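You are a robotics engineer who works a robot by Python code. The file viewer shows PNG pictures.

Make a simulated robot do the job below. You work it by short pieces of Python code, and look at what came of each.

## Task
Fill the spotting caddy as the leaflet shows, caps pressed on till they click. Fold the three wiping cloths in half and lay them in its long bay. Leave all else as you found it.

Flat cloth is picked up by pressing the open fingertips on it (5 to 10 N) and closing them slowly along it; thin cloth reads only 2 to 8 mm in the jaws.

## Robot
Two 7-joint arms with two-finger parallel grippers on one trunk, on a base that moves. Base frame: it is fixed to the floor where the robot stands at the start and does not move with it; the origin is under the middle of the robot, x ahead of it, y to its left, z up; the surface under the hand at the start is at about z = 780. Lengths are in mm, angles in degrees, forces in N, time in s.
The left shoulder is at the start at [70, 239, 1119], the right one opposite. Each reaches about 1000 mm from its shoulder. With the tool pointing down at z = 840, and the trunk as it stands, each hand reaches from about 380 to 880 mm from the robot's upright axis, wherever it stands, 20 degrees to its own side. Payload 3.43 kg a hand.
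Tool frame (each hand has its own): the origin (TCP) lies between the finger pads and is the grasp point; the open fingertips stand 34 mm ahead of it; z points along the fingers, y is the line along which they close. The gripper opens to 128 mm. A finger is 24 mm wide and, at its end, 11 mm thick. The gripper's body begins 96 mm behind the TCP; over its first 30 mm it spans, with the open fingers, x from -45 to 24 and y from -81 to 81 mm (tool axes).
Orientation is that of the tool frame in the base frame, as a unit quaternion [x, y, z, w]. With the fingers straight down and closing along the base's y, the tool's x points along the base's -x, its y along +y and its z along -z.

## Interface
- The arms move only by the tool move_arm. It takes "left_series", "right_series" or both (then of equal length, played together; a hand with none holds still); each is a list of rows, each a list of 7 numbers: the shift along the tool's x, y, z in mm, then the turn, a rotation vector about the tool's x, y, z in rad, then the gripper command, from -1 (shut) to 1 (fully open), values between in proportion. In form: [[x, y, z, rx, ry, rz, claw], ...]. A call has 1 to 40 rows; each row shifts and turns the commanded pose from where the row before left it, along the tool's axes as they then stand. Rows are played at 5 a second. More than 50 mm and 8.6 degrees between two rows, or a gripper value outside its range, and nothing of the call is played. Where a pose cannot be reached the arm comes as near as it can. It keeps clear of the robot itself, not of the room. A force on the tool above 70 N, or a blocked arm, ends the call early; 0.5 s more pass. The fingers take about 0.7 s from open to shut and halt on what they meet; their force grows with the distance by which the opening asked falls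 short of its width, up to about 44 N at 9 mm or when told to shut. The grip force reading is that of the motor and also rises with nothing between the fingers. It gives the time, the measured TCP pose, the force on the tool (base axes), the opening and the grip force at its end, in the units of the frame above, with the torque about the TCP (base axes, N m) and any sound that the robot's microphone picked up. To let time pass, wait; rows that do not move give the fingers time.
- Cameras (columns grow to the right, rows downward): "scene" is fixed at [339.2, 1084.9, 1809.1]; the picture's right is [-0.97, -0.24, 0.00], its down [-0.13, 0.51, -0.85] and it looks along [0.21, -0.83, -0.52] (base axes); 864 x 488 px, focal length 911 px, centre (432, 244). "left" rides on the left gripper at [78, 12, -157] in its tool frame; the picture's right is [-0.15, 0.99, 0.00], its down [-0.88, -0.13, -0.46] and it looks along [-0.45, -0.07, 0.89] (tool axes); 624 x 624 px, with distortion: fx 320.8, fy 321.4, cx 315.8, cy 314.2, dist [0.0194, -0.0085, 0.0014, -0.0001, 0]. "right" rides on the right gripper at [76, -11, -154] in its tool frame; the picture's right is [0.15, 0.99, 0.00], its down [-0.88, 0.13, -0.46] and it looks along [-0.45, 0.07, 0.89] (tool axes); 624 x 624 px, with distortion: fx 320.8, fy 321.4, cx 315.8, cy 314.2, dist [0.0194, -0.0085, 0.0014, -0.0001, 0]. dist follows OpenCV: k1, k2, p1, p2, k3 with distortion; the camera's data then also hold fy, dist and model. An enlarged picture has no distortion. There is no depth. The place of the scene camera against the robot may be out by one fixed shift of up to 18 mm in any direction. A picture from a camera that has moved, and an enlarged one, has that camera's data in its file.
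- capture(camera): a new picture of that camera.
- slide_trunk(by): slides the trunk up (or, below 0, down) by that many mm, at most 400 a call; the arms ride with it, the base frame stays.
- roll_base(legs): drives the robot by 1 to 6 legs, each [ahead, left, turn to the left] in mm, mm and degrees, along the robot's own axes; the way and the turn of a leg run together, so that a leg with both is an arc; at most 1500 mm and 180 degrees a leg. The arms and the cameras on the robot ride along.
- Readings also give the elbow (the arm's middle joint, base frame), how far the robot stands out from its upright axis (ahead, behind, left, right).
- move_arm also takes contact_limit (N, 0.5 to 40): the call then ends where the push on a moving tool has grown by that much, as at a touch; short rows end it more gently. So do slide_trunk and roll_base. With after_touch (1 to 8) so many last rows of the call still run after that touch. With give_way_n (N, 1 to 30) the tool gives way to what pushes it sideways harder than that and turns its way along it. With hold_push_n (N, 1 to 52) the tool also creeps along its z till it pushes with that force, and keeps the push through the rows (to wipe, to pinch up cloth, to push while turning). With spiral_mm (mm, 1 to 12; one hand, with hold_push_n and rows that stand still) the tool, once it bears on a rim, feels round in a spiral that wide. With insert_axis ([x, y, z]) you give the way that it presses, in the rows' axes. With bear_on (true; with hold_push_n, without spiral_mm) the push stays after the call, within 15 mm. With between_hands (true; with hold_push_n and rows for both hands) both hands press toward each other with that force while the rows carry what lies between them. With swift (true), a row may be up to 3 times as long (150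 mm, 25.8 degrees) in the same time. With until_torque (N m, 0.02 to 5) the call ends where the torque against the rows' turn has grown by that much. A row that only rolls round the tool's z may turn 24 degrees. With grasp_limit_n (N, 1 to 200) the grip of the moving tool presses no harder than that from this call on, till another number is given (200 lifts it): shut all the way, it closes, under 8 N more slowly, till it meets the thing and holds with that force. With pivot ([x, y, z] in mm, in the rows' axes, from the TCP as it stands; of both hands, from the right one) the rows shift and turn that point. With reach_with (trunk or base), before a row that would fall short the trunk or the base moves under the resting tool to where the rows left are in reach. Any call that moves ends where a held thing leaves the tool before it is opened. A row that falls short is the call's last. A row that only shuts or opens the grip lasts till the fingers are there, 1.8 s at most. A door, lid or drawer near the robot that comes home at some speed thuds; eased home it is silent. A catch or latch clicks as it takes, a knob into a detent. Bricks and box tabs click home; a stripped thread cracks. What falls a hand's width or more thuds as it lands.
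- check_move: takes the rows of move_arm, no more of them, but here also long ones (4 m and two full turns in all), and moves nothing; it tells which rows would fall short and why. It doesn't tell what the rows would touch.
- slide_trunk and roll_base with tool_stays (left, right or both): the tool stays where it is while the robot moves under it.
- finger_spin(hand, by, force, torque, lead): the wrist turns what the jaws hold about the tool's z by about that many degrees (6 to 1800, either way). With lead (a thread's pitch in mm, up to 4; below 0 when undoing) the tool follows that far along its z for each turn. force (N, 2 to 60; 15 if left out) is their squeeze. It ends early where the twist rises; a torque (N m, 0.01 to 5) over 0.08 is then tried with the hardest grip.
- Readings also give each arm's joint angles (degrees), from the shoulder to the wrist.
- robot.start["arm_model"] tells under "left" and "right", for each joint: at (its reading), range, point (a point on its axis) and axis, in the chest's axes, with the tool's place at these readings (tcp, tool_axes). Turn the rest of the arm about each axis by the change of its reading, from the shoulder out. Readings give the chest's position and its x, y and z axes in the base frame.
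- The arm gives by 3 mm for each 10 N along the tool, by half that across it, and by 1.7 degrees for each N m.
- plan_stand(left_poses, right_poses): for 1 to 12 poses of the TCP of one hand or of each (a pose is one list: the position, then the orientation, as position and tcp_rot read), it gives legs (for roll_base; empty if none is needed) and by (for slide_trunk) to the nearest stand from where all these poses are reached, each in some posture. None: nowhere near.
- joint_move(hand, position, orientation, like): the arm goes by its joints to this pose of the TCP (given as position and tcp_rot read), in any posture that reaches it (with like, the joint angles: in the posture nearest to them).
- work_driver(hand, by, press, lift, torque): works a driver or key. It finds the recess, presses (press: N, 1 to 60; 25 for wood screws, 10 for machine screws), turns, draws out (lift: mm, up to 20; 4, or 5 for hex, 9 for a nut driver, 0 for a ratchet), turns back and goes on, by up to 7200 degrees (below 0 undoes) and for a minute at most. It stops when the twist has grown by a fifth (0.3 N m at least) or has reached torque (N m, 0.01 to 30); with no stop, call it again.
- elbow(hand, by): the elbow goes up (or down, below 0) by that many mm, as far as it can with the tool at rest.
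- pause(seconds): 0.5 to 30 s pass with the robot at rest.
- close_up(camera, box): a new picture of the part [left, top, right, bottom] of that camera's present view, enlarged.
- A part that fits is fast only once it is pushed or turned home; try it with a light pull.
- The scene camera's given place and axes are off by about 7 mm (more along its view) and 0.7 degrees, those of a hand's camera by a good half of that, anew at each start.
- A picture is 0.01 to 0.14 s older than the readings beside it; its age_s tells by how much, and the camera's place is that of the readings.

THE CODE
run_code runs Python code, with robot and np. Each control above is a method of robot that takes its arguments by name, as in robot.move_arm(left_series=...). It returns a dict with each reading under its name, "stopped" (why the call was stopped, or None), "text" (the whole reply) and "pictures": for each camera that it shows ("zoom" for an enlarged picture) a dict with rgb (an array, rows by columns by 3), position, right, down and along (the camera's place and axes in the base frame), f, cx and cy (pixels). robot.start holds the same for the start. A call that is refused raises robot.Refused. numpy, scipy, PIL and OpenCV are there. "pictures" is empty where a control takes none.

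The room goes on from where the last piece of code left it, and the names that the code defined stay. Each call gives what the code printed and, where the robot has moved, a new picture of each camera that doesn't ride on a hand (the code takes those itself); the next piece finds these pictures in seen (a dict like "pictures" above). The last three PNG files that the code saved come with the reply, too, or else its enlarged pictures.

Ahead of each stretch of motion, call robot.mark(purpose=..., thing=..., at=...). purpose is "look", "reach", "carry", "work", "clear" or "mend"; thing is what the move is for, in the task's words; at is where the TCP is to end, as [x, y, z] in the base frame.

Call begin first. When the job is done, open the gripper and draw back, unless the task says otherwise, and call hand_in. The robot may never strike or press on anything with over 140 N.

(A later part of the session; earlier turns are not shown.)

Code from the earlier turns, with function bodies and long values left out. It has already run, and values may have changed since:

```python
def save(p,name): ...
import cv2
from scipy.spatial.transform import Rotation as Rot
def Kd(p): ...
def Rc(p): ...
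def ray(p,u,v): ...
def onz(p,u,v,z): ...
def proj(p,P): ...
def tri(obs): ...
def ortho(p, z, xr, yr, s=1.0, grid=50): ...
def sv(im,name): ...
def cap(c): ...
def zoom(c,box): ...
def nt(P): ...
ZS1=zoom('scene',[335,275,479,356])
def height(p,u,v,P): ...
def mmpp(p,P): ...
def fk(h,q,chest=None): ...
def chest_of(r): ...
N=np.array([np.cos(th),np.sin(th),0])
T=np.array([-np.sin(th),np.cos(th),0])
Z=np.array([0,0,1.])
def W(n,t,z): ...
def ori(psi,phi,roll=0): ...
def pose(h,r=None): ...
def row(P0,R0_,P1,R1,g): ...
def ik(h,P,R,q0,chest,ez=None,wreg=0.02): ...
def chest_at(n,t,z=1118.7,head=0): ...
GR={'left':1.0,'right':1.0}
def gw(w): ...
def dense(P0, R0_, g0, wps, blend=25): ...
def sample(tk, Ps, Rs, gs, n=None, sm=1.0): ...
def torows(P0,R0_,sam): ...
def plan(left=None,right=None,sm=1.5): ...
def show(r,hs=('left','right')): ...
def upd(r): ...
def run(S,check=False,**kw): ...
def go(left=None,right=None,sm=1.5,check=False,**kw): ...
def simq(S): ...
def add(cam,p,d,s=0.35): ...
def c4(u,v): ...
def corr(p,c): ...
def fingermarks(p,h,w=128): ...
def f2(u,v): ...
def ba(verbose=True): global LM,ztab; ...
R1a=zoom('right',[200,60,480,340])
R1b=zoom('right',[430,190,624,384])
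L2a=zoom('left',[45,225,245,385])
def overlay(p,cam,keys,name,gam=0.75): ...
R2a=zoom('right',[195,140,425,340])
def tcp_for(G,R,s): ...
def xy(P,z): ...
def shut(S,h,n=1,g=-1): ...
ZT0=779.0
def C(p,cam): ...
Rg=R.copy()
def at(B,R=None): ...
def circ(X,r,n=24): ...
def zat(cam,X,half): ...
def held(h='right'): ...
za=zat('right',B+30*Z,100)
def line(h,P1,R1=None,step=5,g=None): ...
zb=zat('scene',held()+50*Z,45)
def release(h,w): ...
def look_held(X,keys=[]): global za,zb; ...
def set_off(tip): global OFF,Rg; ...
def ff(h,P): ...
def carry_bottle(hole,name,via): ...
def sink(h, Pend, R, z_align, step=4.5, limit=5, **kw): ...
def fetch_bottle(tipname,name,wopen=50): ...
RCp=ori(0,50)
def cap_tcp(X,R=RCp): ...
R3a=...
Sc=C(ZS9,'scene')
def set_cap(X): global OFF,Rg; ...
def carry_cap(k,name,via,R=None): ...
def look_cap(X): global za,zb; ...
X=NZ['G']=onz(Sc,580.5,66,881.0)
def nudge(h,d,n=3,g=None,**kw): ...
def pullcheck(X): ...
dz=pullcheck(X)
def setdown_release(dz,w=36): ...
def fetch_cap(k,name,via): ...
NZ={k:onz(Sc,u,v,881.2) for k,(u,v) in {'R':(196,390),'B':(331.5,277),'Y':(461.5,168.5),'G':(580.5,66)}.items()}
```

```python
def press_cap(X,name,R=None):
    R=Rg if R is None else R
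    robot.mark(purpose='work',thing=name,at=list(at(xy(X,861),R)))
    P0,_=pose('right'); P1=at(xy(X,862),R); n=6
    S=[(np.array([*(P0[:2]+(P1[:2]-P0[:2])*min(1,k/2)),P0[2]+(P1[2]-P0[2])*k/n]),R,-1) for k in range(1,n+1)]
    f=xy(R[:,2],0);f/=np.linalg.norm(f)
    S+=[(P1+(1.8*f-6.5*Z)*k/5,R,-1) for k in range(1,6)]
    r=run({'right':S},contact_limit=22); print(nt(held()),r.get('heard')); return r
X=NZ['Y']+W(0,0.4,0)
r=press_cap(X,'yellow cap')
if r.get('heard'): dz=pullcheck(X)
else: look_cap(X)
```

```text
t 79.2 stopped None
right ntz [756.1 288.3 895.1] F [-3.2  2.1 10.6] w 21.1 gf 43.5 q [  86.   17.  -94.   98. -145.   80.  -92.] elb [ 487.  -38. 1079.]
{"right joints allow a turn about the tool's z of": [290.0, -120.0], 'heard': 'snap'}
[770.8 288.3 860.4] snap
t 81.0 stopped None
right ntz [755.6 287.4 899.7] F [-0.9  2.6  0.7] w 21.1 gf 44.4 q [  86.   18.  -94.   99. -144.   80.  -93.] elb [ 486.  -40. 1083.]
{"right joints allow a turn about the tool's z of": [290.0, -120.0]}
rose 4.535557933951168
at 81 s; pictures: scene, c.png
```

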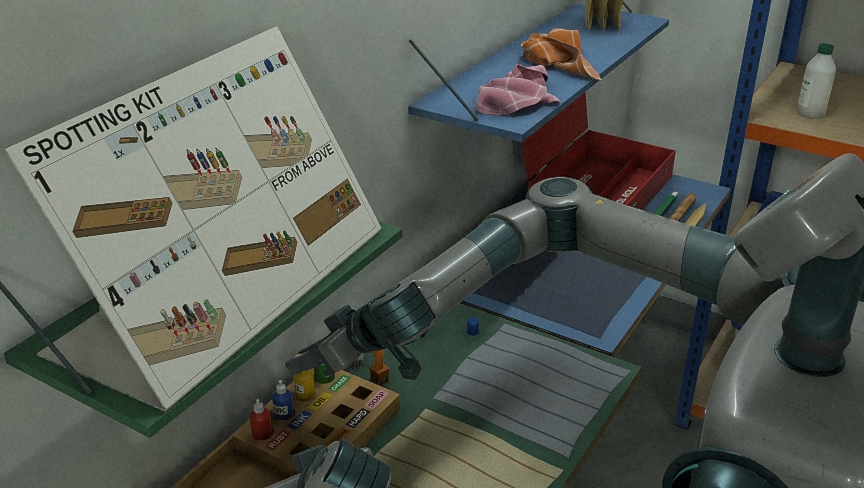

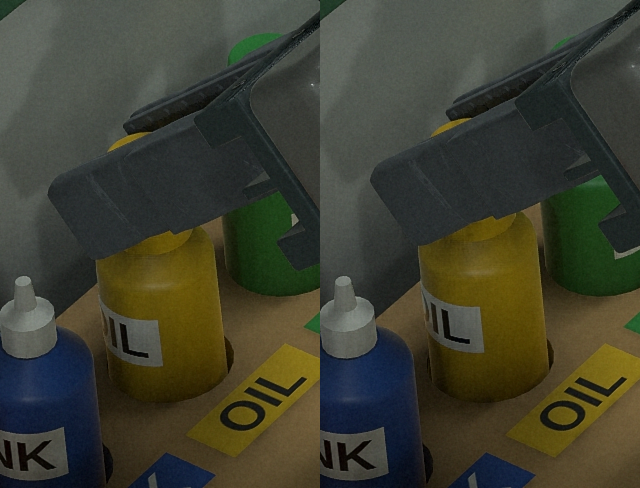

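```python
robot.mark(purpose='clear',thing='yellow cap',at=list(pose('right')[0]-dz*Z))
setdown_release(dz)
P0,R0_=pose('right');P=cap_tcp(LM['capB'])
c=go(right=[(P0-45*R0_[:,2],RCp,gw(36),25),(W(620,150,895),RCp,gw(38),42),(P-32*RCp[:,2]+8*Z,RCp,gw(38),40),(P,RCp,gw(38),16)],sm=2,check=True)
if 'every row' in c['text']:
    r=fetch_cap('capB','blue cap',[W(620,150,895)])
    look_held(LM['capB']-5*Z,['capB'])
    ZB1=zoom('scene',[330,320,410,392]);save(ZB1,'c.png')
```

```text
t 82.0 stopped None
right ntz [755.4 287.8 895.9] F [-1.2  2.7  1.4] w 36.0 gf 0.0 q [  86.   18.  -94.   99. -145.   80.  -92.] elb [ 486.  -40. 1080.]
{'left_mean force': [2.17, 0.7, 1.94], 'right_mean force': [-0.24, 2.96, 1.06], "right joints allow a turn about the tool's z of": [290.0, -120.0]}
16 rows: every row is in reach
t 86.0 stopped None
right ntz [604.7 -45.6 842. ] F [-1.2  2.9  1.4] w 39.1 gf 0.0 q [  81.   68. -101.  131. -157.   63.  -97.] elb [ 252. -326. 1077.]
{"right joints allow a turn about the tool's z of": [350.0, -90.0]}
t 87.7 stopped None
right ntz [630.5 -45.3 814.8] F [-1.4  2.6  1.8] w 20.9 gf 43.9 q [  78.   65. -101.  125. -159.   60.  -96.] elb [ 270. -316. 1064.]
{"right joints allow a turn about the tool's z of": [350.0, -90.0]}
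a.png {'capB': (309.8, 337.2)}
b.png {'capB': (434.3, 236.8)}
at 88 s; pictures: scene, a.png, b.png, c.png
```

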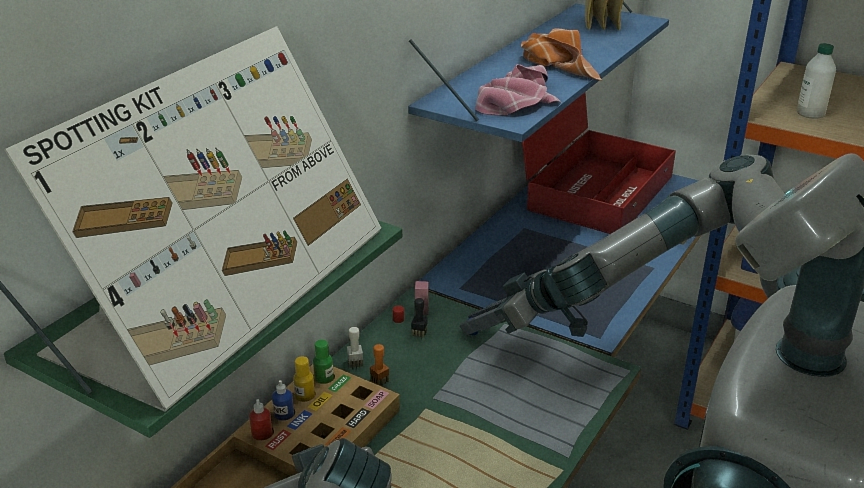

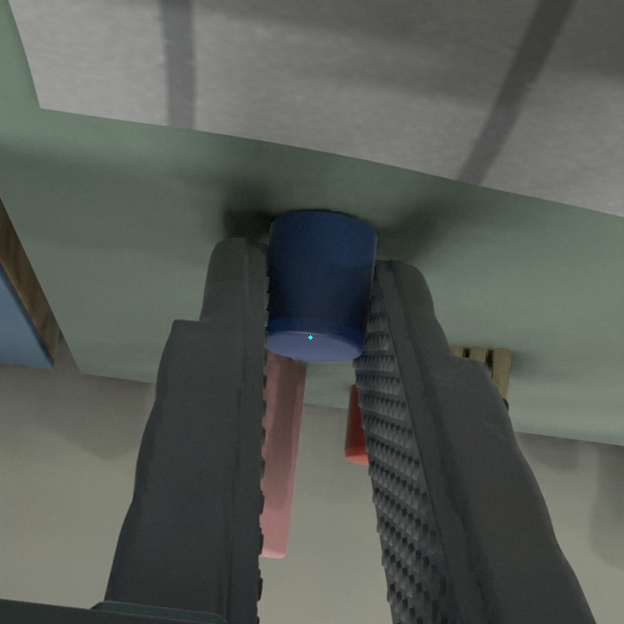

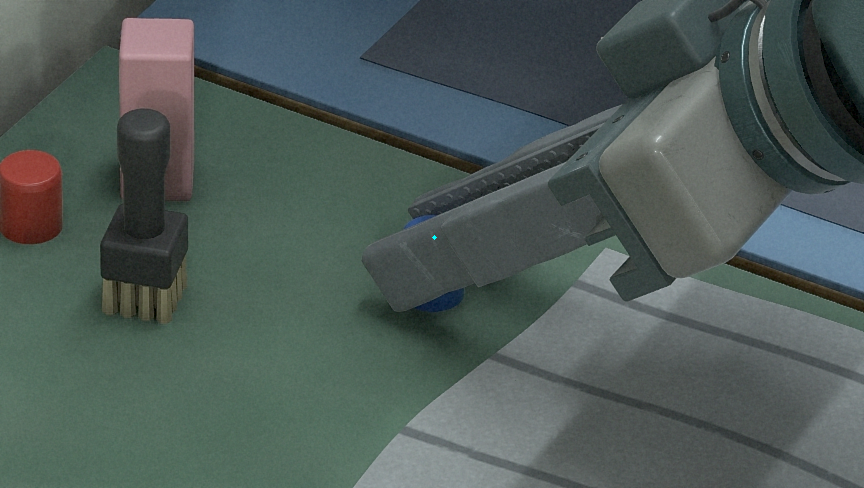

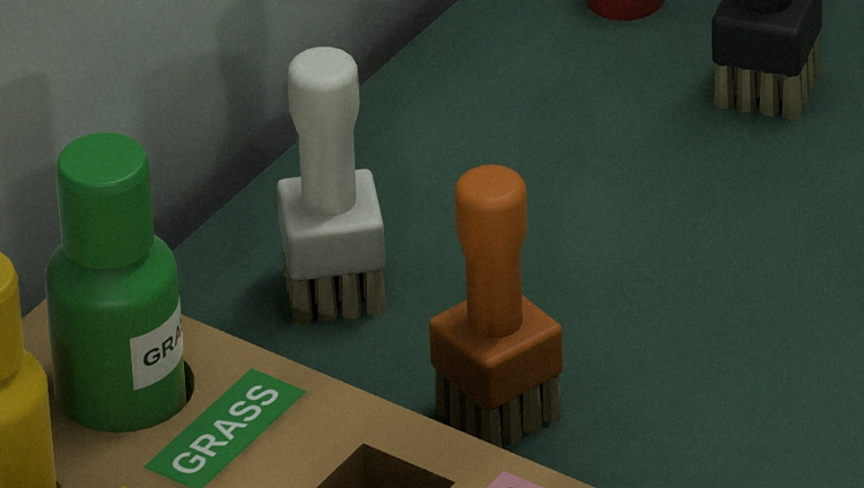

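```python
ZB2=zoom('scene',[378,272,458,344])
set_cap(LM['capB'])
carry_cap('B','blue cap',[W(645,-30,812),W(660,190,860),W(690,290,882)])
```

```text
off [17.5  0.  34.8] tilt [-0.   0.2 -0.1]
t 92.2 stopped None
right ntz [754.7 339.1 925.7] F [-1.4  2.5  1.1] w 20.9 gf 44.2 q [  88.   11.  -93.   94. -142.   83.  -92.] elb [ 496.    8. 1099.]
{"right joints allow a turn about the tool's z of": [290.0, -110.0]}
held [770.2 339.  890. ] nozzle [771.  340.2 881.2]
a.png {}
b.png {}
[[313.9 314.7]] [[436.5 249.9]]
at 92 s; pictures: scene, a.png, b.png
```

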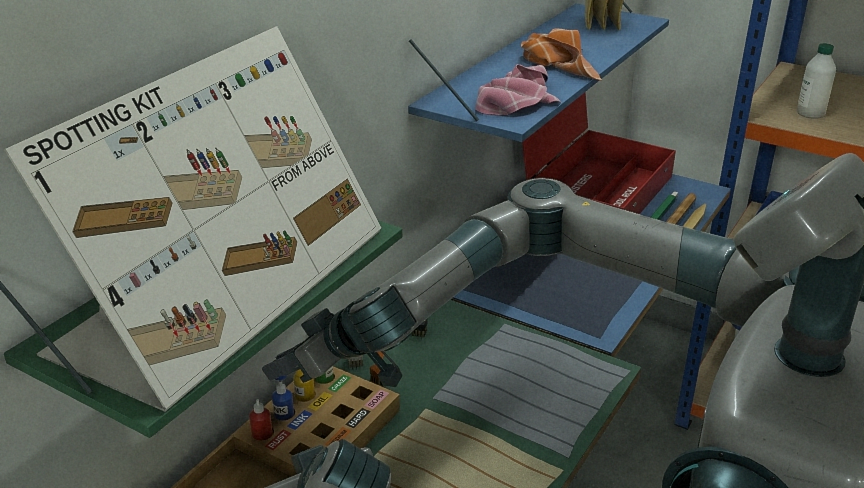

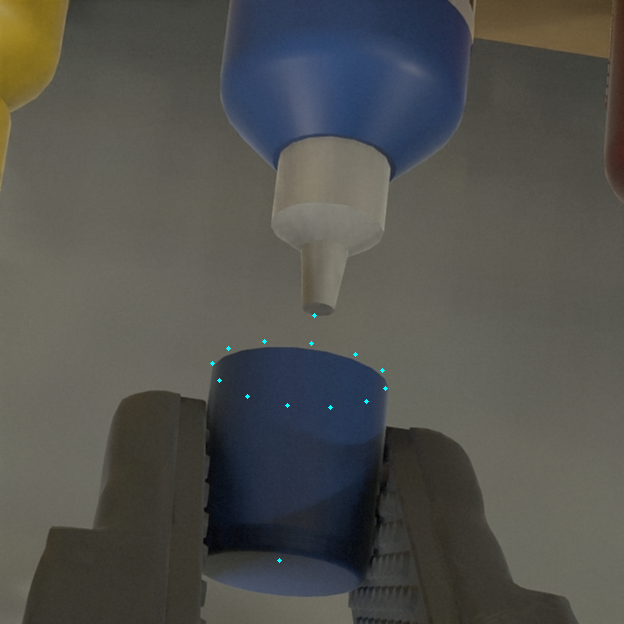

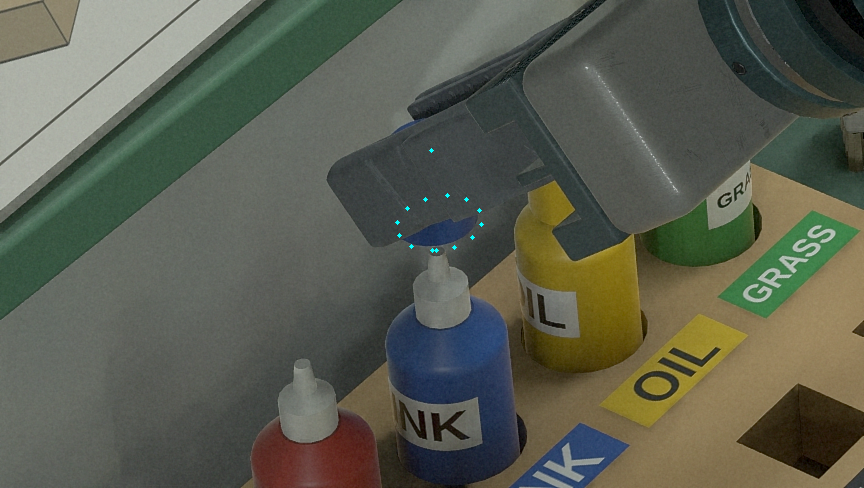

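```python
X=NZ['B']+W(0,0.5,0)
r=press_cap(X,'blue cap')
if r.get('heard'): dz=pullcheck(X)
else: look_cap(X)
def orthoT(p,cam,z,nr,tr,s=8,gam=0.6):
    ns=np.arange(nr[1],nr[0],-1/s); ts=np.arange(tr[1],tr[0],-1/s)
    A,B_=np.meshgrid(ns,ts,indexing='ij'); Pw=A.ravel()[:,None]*N+B_.ravel()[:,None]*T+z*Z
    uv=proj(C(p,cam),Pw).reshape(A.shape+(2,)).astype(np.float32)
    src=np.clip((np.asarray(p['rgb'])/255.)**gam*255,0,255).astype(np.uint8)
    return np.ascontiguousarray(cv2.remap(src,uv[...,0],uv[...,1],cv2.INTER_CUBIC))
def boxpts(c,psi,a,z0,z1):
    f=np.cos(np.radians(psi))*N+np.sin(np.radians(psi))*T; l=np.cross(Z,f)
    return np.array([xy(c,z)+a/2*(sx*f+sy*l) for z in (z0,z1) for sx,sy in ((1,1),(1,-1),(-1,-1),(-1,1))])
def drawbox(im,q,pts,sc=1,off=(0,0),col=(0,255,255)):
    uv=(proj(q,pts)-off+.5)*sc-.5
    for i,j in [(0,1),(1,2),(2,3),(3,0),(4,5),(5,6),(6,7),(7,4),(0,4),(1,5),(2,6),(3,7)]:
        cv2.line(im,tuple(int(round(x*16)) for x in uv[i]),tuple(int(round(x*16)) for x in uv[j]),col,1,cv2.LINE_AA,4)
def tile(p,cam,c,psi,a=24,z0=795,z1=811,half=32,size=300,zc=None,gam=0.55):
    q=C(p,cam); Xc=xy(c,zc or (z0+z1)/2); u,v=proj(q,Xc)[0]; sc=size/(2*half/mmpp(q,Xc))
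    off=np.array([u,v])-size/2/sc
    M=np.array([[sc,0,(-off[0]+.5)*sc-.5],[0,sc,(-off[1]+.5)*sc-.5]])
    src=np.clip((np.asarray(p['rgb'])/255.)**gam*255,0,255).astype(np.uint8)
    im=cv2.warpAffine(src,M,(size,size),flags=cv2.INTER_CUBIC); drawbox(im,q,boxpts(c,psi,a,z0,z1),sc,off); return im
# knob tops
kW,e=tri([(C(ZB1,'scene'),323,66),(C(L2a,'left'),525,419),(C(R3a,'right'),566,521)]);print('white',nt(kW),e)
kO,e=tri([(C(ZB1,'scene'),491,184),(C(L2a,'left'),484,388),(C(R2a,'right'),573,463),(C(R1b,'right'),104,382)]);print('orange',nt(kO),e)
kK,e=tri([(C(ZS1,'scene'),506,155),(C(R1a,'right'),315,489),(C(R3a,'right'),303,474)]);print('black',nt(kK),e)
cR,e=tri([(C(ZS1,'scene'),380,204),(C(L2a,'left'),322,381),(C(R3a,'right'),273,389)]);print('red cap',nt(cR),e)
print('soap',[nt(onz(C(ZS1,'scene'),u,v,842)) for u,v in [(483,39),(561,40),(563,84),(479,83)]])
```

```text
t 94.7 stopped None
right ntz [756.2 340.8 896.3] F [-4.8  0.8 13. ] w 20.9 gf 43.9 q [  86.   10.  -94.   93. -144.   81.  -91.] elb [ 496.   12. 1082.]
{"right joints allow a turn about the tool's z of": [280.0, -120.0], 'heard': 'snap'}
[771.4 340.7 860.5] snap
t 96.1 stopped None
right ntz [755.8 340.6 900.3] F [-2.   2.1  0.4] w 20.9 gf 44.1 q [  86.   11.  -94.   93. -144.   81.  -91.] elb [ 496.   11. 1086.]
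{"right joints allow a turn about the tool's z of": [290.0, -120.0]}
rose 3.9329926469577003
white [775.5 143.1 851.8] [0.9, 0.3, 0.8]
orange [711.7 159.8 851.7] [0.7, 0.1, 0.4, 0.4]
black [727.7   8.7 851.1] [0.5, 0.3, 0.3]
red cap [784.9  -5.9 802.2] [0.8, 0.5, 0.3]
soap [array([775.6, -52.4, 842. ]), array([754.5, -64.9, 842. ]), array([740.9, -44.6, 842. ]), array([763.4, -31.2, 842. ])]
at 96 s; pictures: scene, c.png
```

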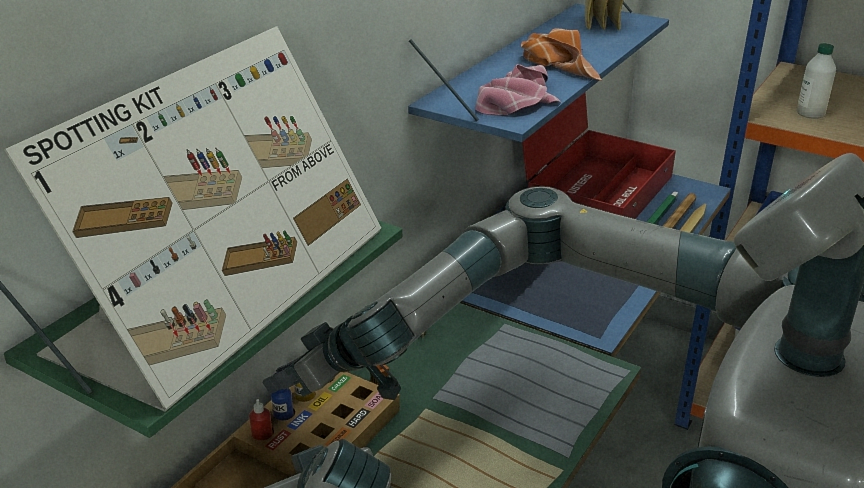

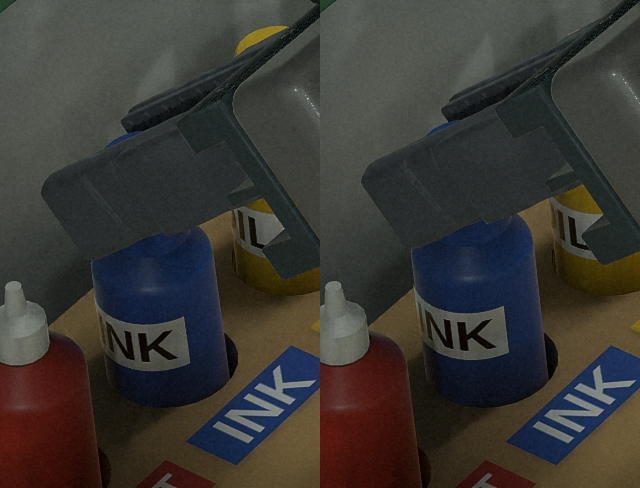

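```python
def fitsq(pts):
    q=np.array([nt(p)[:2] for p in pts]); out=[]
    for i in range(len(q)-1):
        d=q[i+1]-q[i]; out.append((round(float((np.degrees(np.arctan2(d[1],d[0]))+45)%90-45),1),round(float(np.linalg.norm(d)),1)))
    return q.mean(0),out
print('black',fitsq([onz(C(ZS1,'scene'),u,v,809) for u,v in [(476,246),(459,289),(540,298),(555,254)]]))
print('white',fitsq([onz(C(ZB1,'scene'),u,v,809) for u,v in [(277,178),(374,168),(386,224),(287,236)]]))
print('orange',fitsq([onz(C(ZB1,'scene'),u,v,809) for u,v in [(428,322),(487,367),(564,325),(505,283)]]))
BR={'K':(kK,18),'W':(kW,38),'O':(kO,-10),'S':(W(758.5,-48.3,842),31)}
def sheet():
    rows=[]
    for k,(c,ps) in BR.items():
        kw=dict(a=25,z0=780,z1=842,half=45) if k=='S' else dict(a=24,z0=794,z1=809,half=28)
        views={'K':[(ZS1,'scene'),(R1a,'right'),(R2a,'right'),(R3a,'right')],'W':[(ZB1,'scene'),(L2a,'left'),(R2a,'right'),(R3a,'right')],'O':[(ZB1,'scene'),(L2a,'left'),(R2a,'right'),(R1b,'right')],'S':[(ZB2,'scene'),(R1a,'right'),(R2a,'right'),(R3a,'right')]}[k]
        rows.append(np.hstack([tile(p,cam,c,ps,**kw) for p,cam in views]))
    sv(np.vstack(rows),'a.png')
sheet()
```

```text
black (array([727. ,   9.5]), [(19.8, 22.7), (21.5, 25.1), (20.9, 23.0)])
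white (array([775.7, 142.8]), [(41.6, 25.3), (43.3, 23.8), (43.1, 25.6)])
orange (array([711.1, 161. ]), [(-16.1, 23.6), (-16.5, 24.7), (-14.8, 22.9)])
at 96 s; pictures: a.png
```

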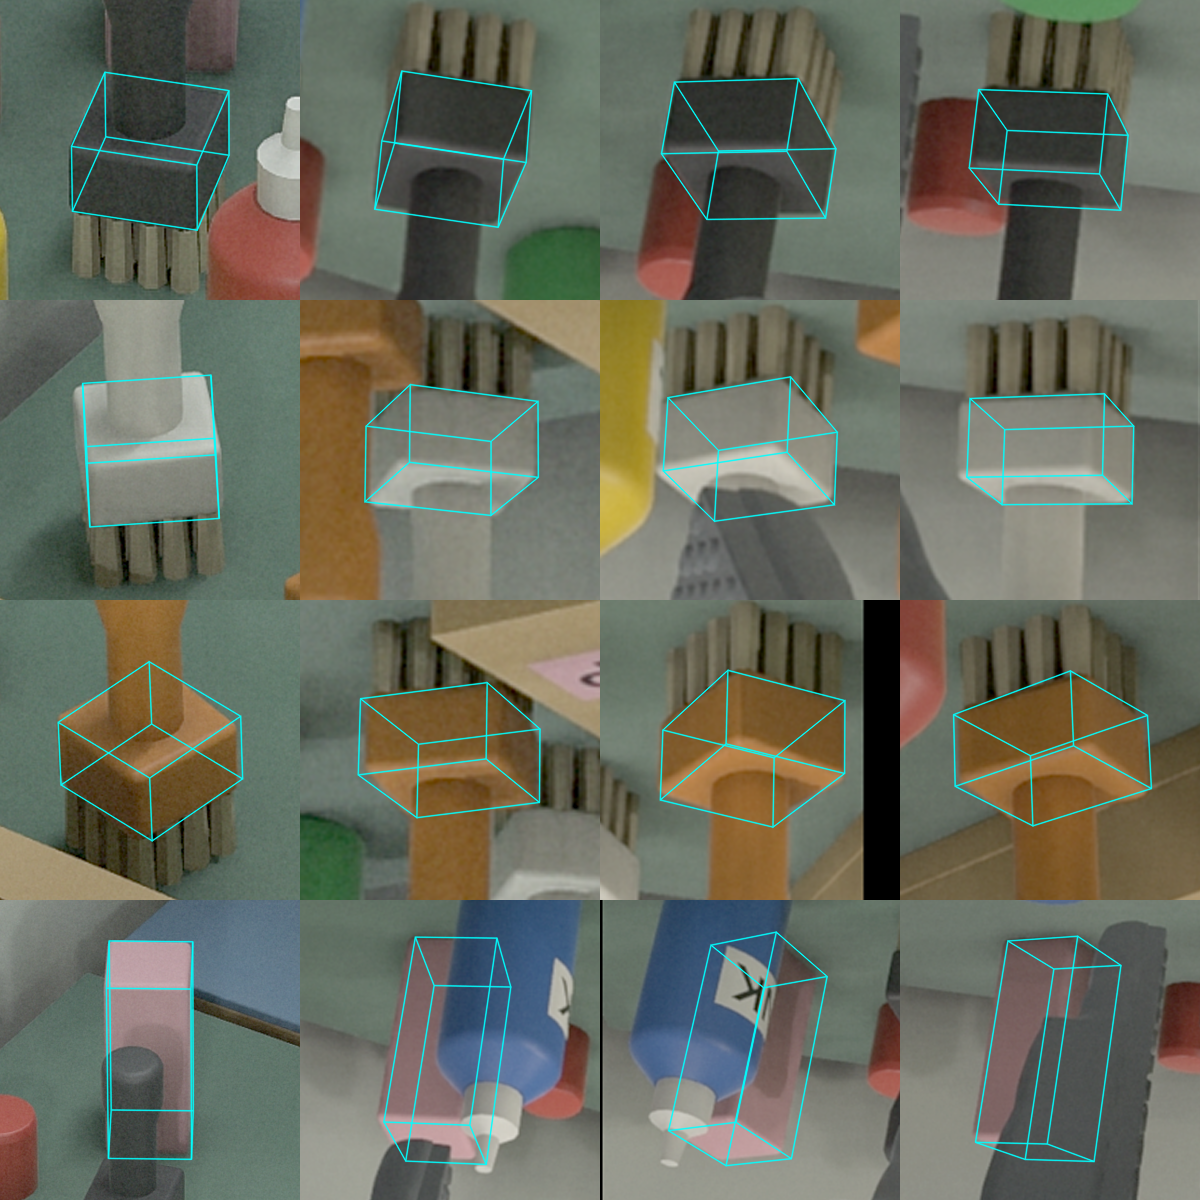

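```python
robot.mark(purpose='clear',thing='blue cap',at=list(pose('right')[0]-dz*Z))
setdown_release(dz)
BR={'K':(W(727.5,9,0),20.),'W':(W(775.6,142.9,0),42.),'O':(W(711.4,160.2,0),-15.),'S':(W(760,-49.3,0),31.5)}
RK=ori(20,45); PK=tcp_for(xy(BR['K'][0],843),RK,20)
P0,R0_=pose('right')
robot.mark(purpose='reach',thing='black HARD brush',at=list(PK))
wp=[(P0-55*R0_[:,2],RCp,gw(36),25),(W(665,170,925),ori(10,47),gw(38),42),(PK-45*RK[:,2]+8*Z,RK,gw(38),40)]
go(right=wp,sm=2)
R4=zat('right',xy(BR['K'][0],815),90);im=np.asarray(R4['rgb']).astype(np.uint8).copy()
drawbox(im,C(R4,'right'),boxpts(BR['K'][0],20,25,794,809));drawbox(im,C(R4,'right'),boxpts(BR['S'][0],31.5,25,780,840))
for u,v in proj(C(R4,'right'),circ(xy(cR,803),11,12)): cv2.circle(im,(int(u),int(v)),2,(255,255,0),-1)
sv(im,'a.png')
RL=ori(-38,50); PL=cap_tcp(cR,RL)
S=plan(left=[(W(610,220,920),ori(-35,48),gw(32),42),(PL-60*RL[:,2]+12*Z,RL,gw(32),40),(PL,RL,gw(32),20)],sm=2);simq(S)
```

```text
t 97.3 stopped None
right ntz [755.8 341.8 895.4] F [-0.9  2.4  1.4] w 35.8 gf 0.0 q [  86.   10.  -95.   93. -144.   81.  -91.] elb [ 496.   12. 1083.]
{'left_mean force': [1.87, 0.86, 1.68], 'right_mean force': [-0.59, 2.32, 1.62], "right joints allow a turn about the tool's z of": [280.0, -120.0]}
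t 101.1 stopped None
right ntz [685.3  -7.2 896.4] F [-1.2  2.1  0.8] w 38.9 gf 0.0 q [  88.   63.  -95.  115. -124.   47. -135.] elb [ 292. -307. 1104.]
{"right joints allow a turn about the tool's z of": [360.0, -40.0]}
left 0 [  88.   68.  -88.  138. -124.   58. -129.] 0.0 elb [ 268.  924. 1110.] wr [ 412.  618. 1114.]
left 4 [  85.   45.  -88.  134. -134.   68. -114.] 0.0 elb [ 401.  817. 1090.] wr [ 437.  481. 1097.]
left 8 [  84.   22.  -89.  120. -140.   72. -110.] 0.0 elb [ 479.  671. 1071.] wr [ 466.  334. 1078.]
left 12 [  81.    6.  -90.   93. -141.   61. -117.] 0.0 elb [ 497.  548. 1051.] wr [ 544.  213. 1041.]
left 16 [  78.   -9.  -92.   63. -137.   47. -129.] 0.0 elb [ 481.  441. 1030.] wr [610. 130. 993.]
left 19 [  76.  -13.  -93.   52. -135.   41. -134.] 0.0 elb [ 469.  407. 1017.] wr [630. 115. 966.]
at 101 s; pictures: scene, a.png
```

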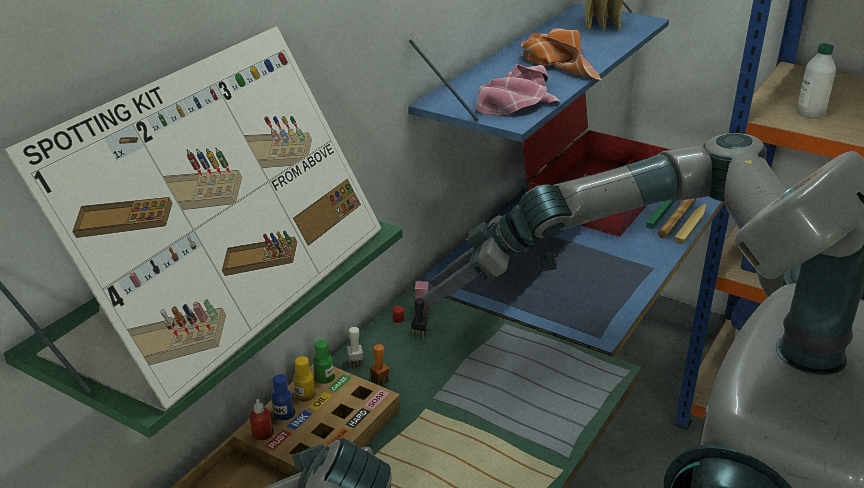

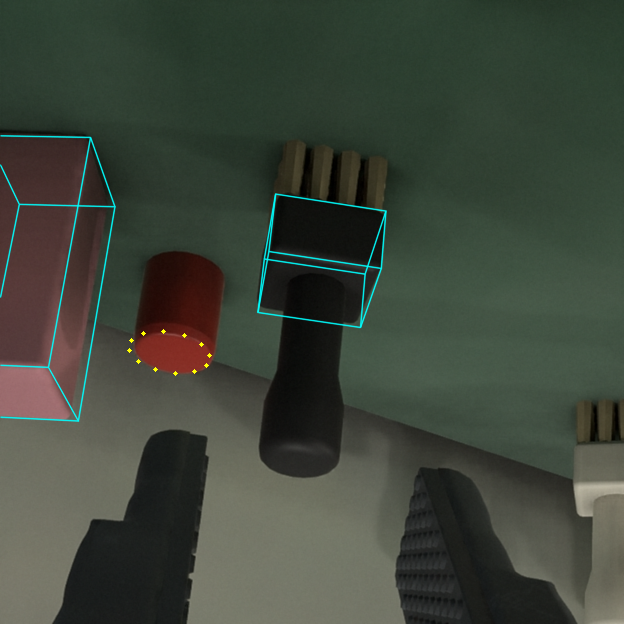

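```python
r=run(shut(plan(right=[(PK,RK,gw(38),18)]),'right'),grasp_limit_n=25)
def look_box(c,psi,h='right',a=25,z0=794,z1=809,zc=815,hs=70):
    global za,zb
    za=zat(h,xy(c,zc),hs);zb=zat('scene',xy(c,zc),41)
    for p,cam,nm in((za,h,'a.png'),(zb,'scene','b.png')):
        im=np.clip((np.asarray(p['rgb'])/255.)**0.6*255,0,255).astype(np.uint8).copy();drawbox(im,C(p,cam),boxpts(c,psi,a,z0,z1));sv(im,nm)
look_box(*BR['K'])
```

```text
t 103.9 stopped None
right ntz [714.    4.6 857.3] F [-1.   1.7  1.2] w 16.4 gf 22.0 q [  86.   58.  -98.  109. -128.   44. -133.] elb [ 320. -287. 1089.]
{"right joints allow a turn about the tool's z of": [360.0, -80.0]}
at 104 s; pictures: scene, a.png, b.png
```

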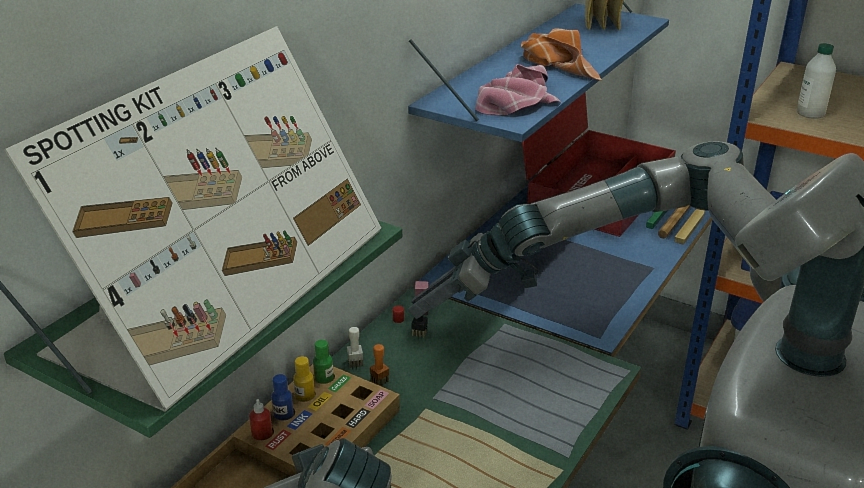

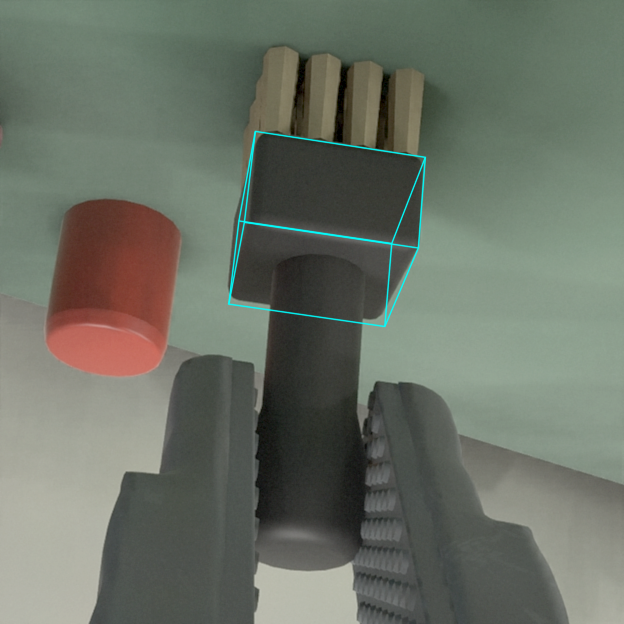

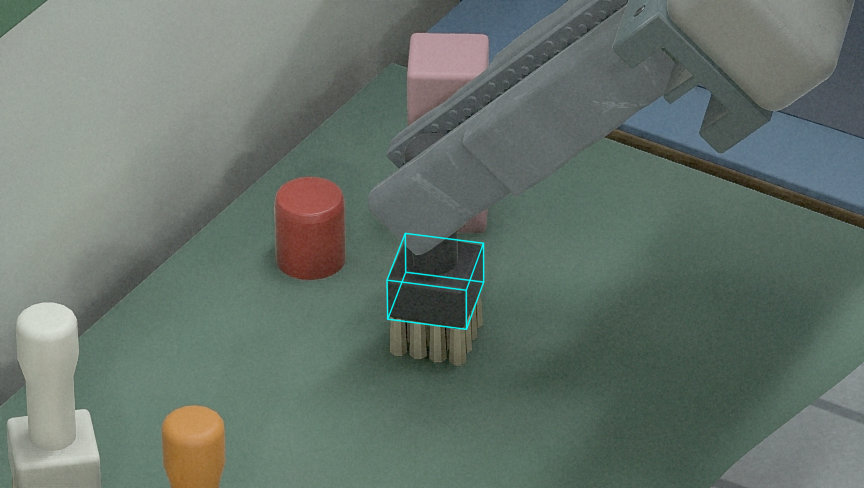

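```python
P,R=pose('right'); OFFK=R.T@(xy(BR['K'][0],ZT0)-P); RgK=R.copy()
def plan2(left=None,right=None,sm=2,delay={}):
    S={}
    for h,w in (('left',left),('right',right)):
        if w: S[h]=[(*pose(h),GR[h])]*delay.get(h,0)+sample(*dense(*pose(h),GR[h],w),sm=sm)
    n=max(len(s) for s in S.values())
    return {h:s+[s[-1]]*(n-len(s)) for h,s in S.items()}
cR=W(784.7,-5.3,803); PL=cap_tcp(cR,RL)
robot.mark(purpose='reach',thing='red cap',at=list(PL))
S=plan2(left=[(W(610,220,925),ori(-35,48),gw(32),42),(PL-55*RL[:,2]+14*Z,RL,gw(32),40)],right=[(P+W(-20,-8,35),R,-1,22),(W(595,-95,905),R,-1,35)])
c=run(S,check=True)
if 'every row' in c['text']:
    r=run(S)
    L4=zat('left',xy(cR,800),80);im=np.asarray(L4['rgb']).astype(np.uint8).copy()
    drawbox(im,C(L4,'left'),boxpts(BR['S'][0],31.5,25,780,840))
    for u,v in proj(C(L4,'left'),circ(xy(cR,803),11,12)): cv2.circle(im,(int(u),int(v)),2,(255,255,0),-1)
    sv(im,'a.png'); save(cap('left'),'b.png')
```

```text
16 rows: every row is in reach
t 108.3 stopped None
left ntz [739.2  29.3 863.6] F [1.4 1.8 2.3] w 31.1 gf 0.0 q [  81.   -6.  -92.   72. -138.   51. -125.] elb [ 490.  464. 1045.]
right ntz [595.4 -96.  905.1] F [-0.7  2.6  1. ] w 16.4 gf 21.6 q [  91.   81.  -97.  124. -117.   44. -146.] elb [ 168. -357. 1110.]
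{"left joints allow a turn about the tool's z of": [100.0, -330.0], "right joints allow a turn about the tool's z of": [320.0, -30.0]}
at 108 s; pictures: scene, a.png, b.png
```

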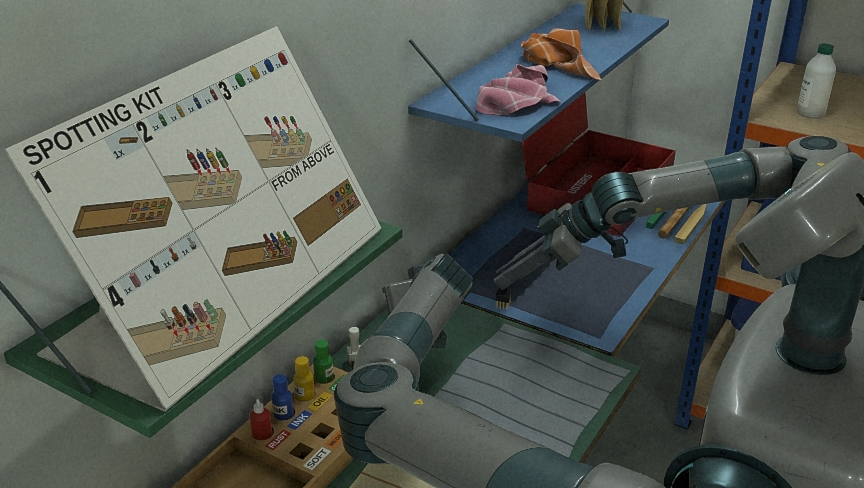

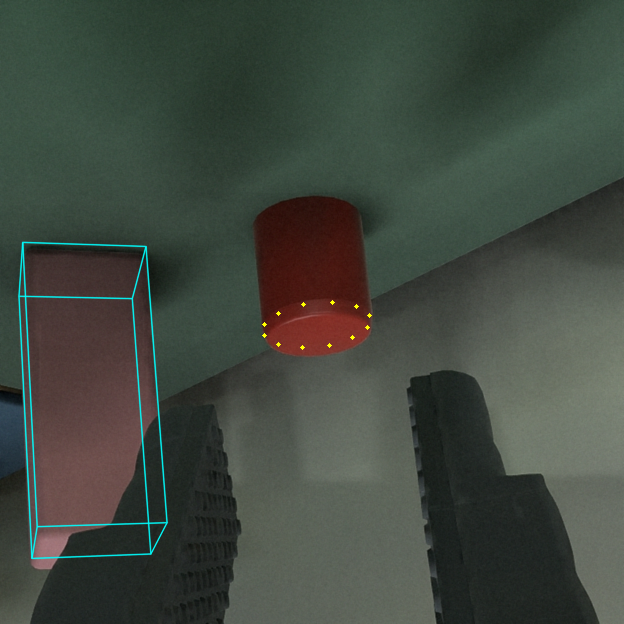

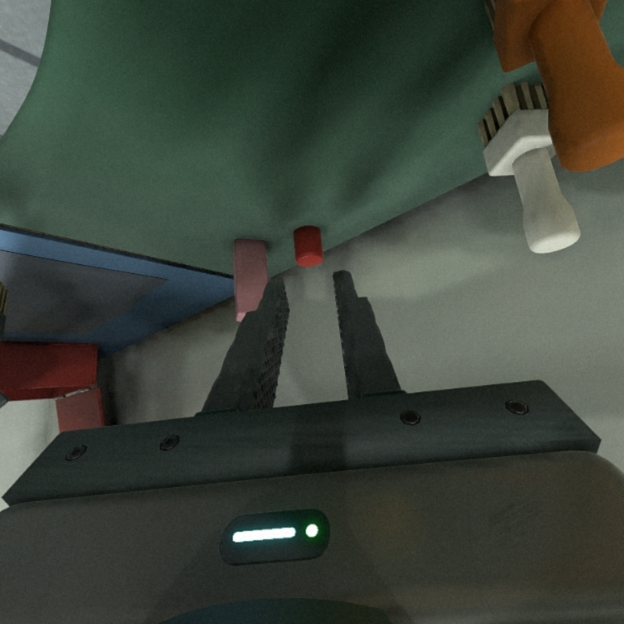

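```python
PLg=PL+1.0*RL[:,1]+1.0*Z
r=run(shut(plan(left=[(PLg-14*RL[:,2]+3*Z,RL,gw(31),22),(PLg,RL,gw(31),12)]),'left'),grasp_limit_n=200)
L5=zat('left',xy(cR,795),70);im=np.asarray(L5['rgb']).astype(np.uint8).copy()
drawbox(im,C(L5,'left'),boxpts(BR['S'][0],31.5,25,780,840))
for u,v in proj(C(L5,'left'),circ(xy(cR,803),11,12)+circ(xy(cR,779),11,12)): cv2.circle(im,(int(u),int(v)),2,(255,255,0),-1)
sv(im,'a.png')
zb=zat('scene',xy(cR,810),50);overlay(zb,'scene',[cR],'b.png')
```

```text
t 110.3 stopped None
left ntz [773.5   4.8 814.4] F [2.3 2.1 2.2] w 21.1 gf 43.4 q [  77.  -12.  -94.   54. -135.   41. -132.] elb [ 472.  414. 1023.]
{"left joints allow a turn about the tool's z of": [70.0, -150.0]}
b.png {}
at 110 s; pictures: scene, a.png, b.png
```

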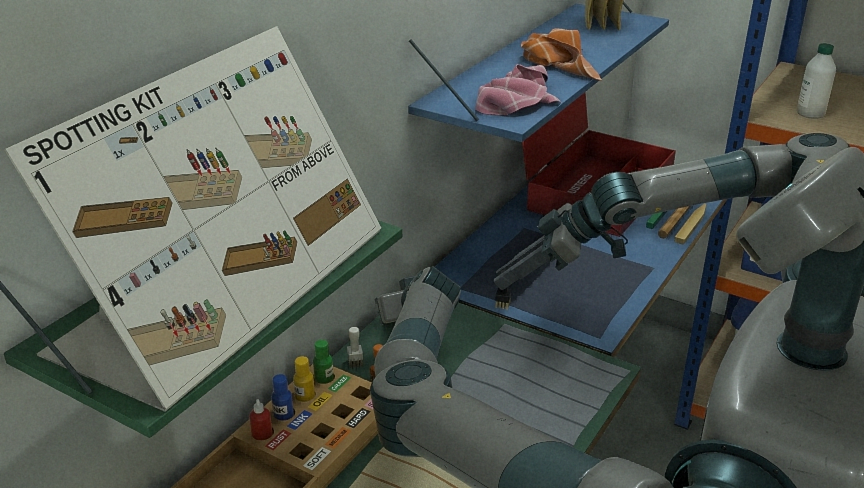

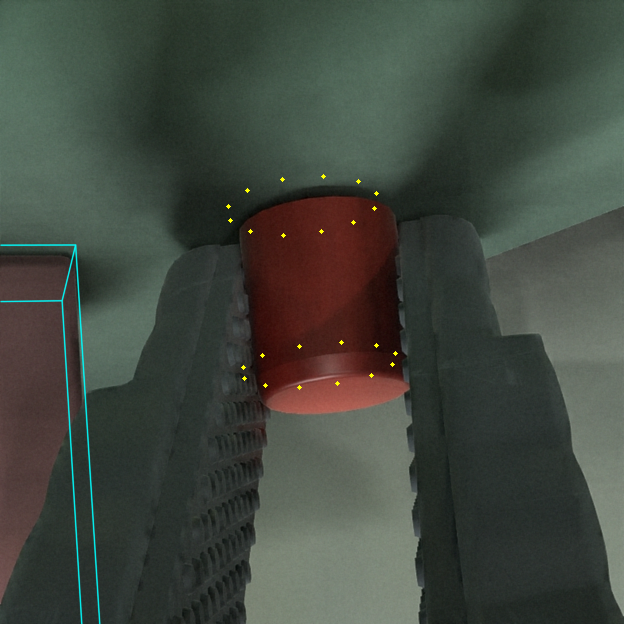

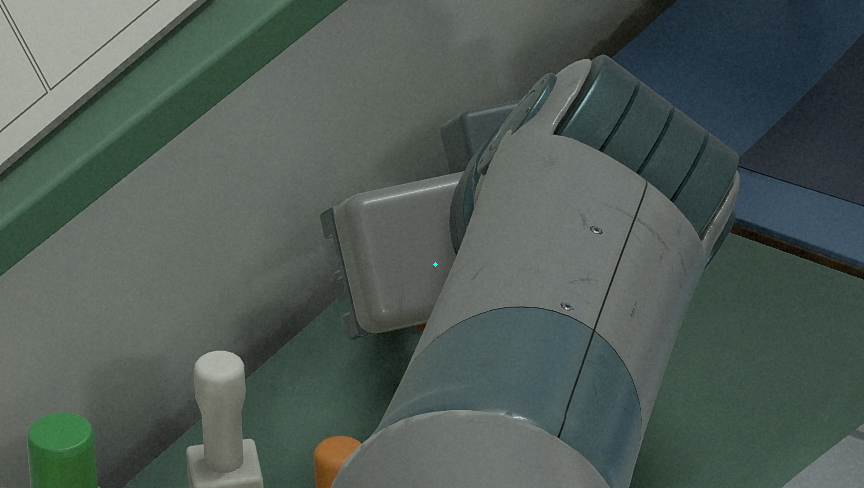

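```python
PLh,RLh=pose('left'); OFFL=RLh.T@(xy(cR,780.5)-PLh); OFFL[1]=0; print(OFFL)
def yawed(R,d): return Rot.from_rotvec([0,0,np.radians(d)]).as_matrix()@R
def atL(B,R): return np.array(B)-R@OFFL
def heldL(): P,R=pose('left'); return P+R@OFFL
X=W(770.8,392.6,881.3); RLp=yawed(RLh,38)
robot.mark(purpose='carry',thing='red cap',at=list(atL(xy(X,861),RLp)))
R10=yawed(RLh,10);R25=yawed(RLh,26)
wp=[(atL(W(762,16,822),RLh),RLh,-1,22),(atL(W(690,85,880),R10),R10,-1,40),(atL(W(690,290,894),R25),R25,-1,42),(atL(xy(X,895)-30*N,RLp),RLp,-1,38),(atL(xy(X,889),RLp),RLp,-1,18)]
c=go(left=wp,sm=2,check=True)
if 'every row' in c['text']:
    go(left=wp,sm=2); B=heldL(); print(nt(B))
    keys=circ(B,11,12)+[X,B+24*Z]
    za=zat('left',X,60);overlay(za,'left',keys,'a.png')
    zb=zat('scene',X,41);overlay(zb,'scene',keys,'b.png')
    zc=zat('right',X,50);overlay(zc,'right',keys,'c.png')
```

```text
[16.2  0.  33.4]
17 rows: every row is in reach
t 114.1 stopped None
left ntz [755.7 392.6 923.2] F [ 1.9 -0.2  0.8] w 20.7 gf 43.7 q [  84.   29.  -88.  105. -145.   80.  -99.] elb [ 464.  715. 1080.]
{"left joints allow a turn about the tool's z of": [110.0, -300.0]}
[770.7 392.7 889.3]
a.png {}
b.png {}
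c.png {}
at 114 s; pictures: scene, a.png, b.png, c.png
```

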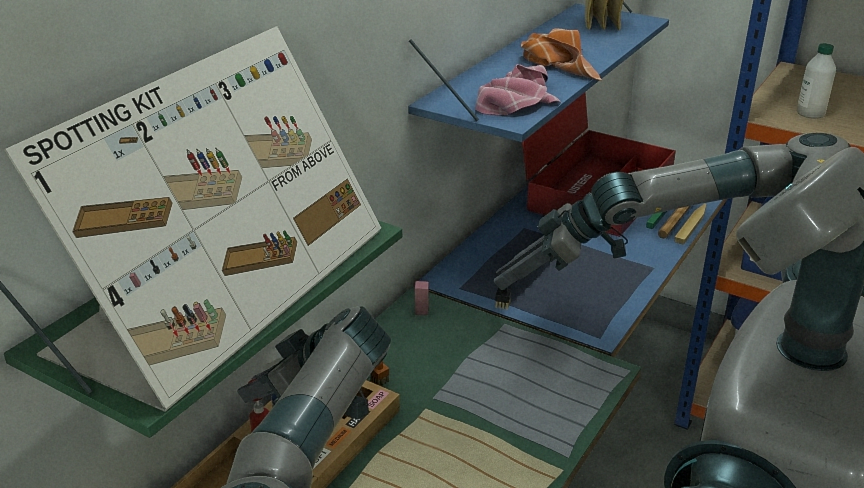

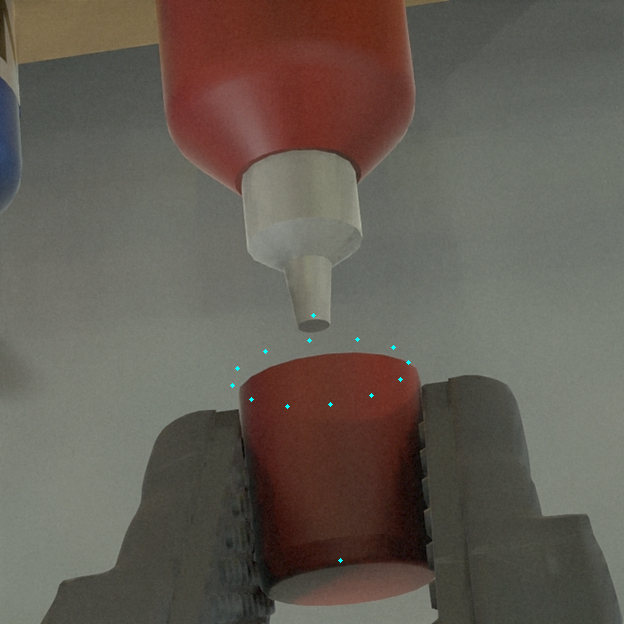

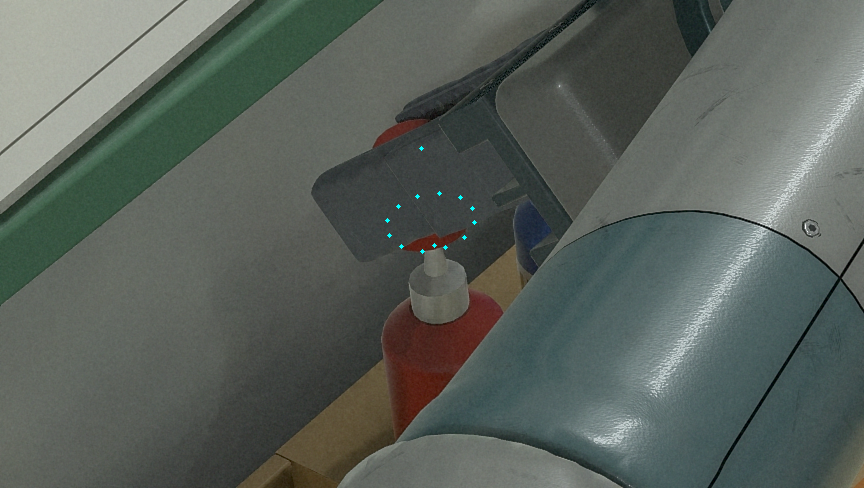

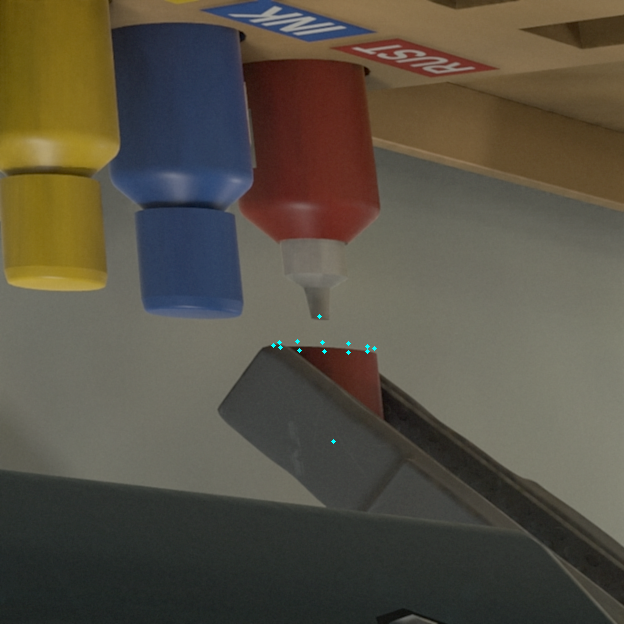

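```python
OFFL[1]=1.2; R=pose('left')[1]
robot.mark(purpose='work',thing='red cap',at=list(atL(xy(X,862),R)))
P0,_=pose('left'); P1=atL(xy(X,863),R); n=6
S=[(np.array([*(P0[:2]+(P1[:2]-P0[:2])*min(1,k/2)),P0[2]+(P1[2]-P0[2])*k/n]),R,-1) for k in range(1,n+1)]
S+=[(P1+(1.8*N-6.5*Z)*k/5,R,-1) for k in range(1,6)]
r=run({'left':S},contact_limit=22); print(nt(heldL()),r.get('heard'))
a=zat('right',X-20*Z,50)
if r.get('heard'):
    z0=heldL()[2]; nudge('left',W(-1.8,0,9),3); dz=heldL()[2]-z0; print(dz)
b=zat('right',X-20*Z,50)
sv(np.hstack([np.asarray(a['rgb']),np.asarray(b['rgb'])]).astype(np.uint8),'c.png')
```

```text
t 116.6 stopped None
left ntz [757.  390.9 896.3] F [ 0.2 -0.  10.3] w 20.7 gf 43.7 q [  82.   28.  -90.  104. -148.   78.  -98.] elb [ 462.  712. 1064.]
{"left joints allow a turn about the tool's z of": [120.0, -300.0]}
[772.3 392.  862.5] None
at 117 s; pictures: scene, c.png
```

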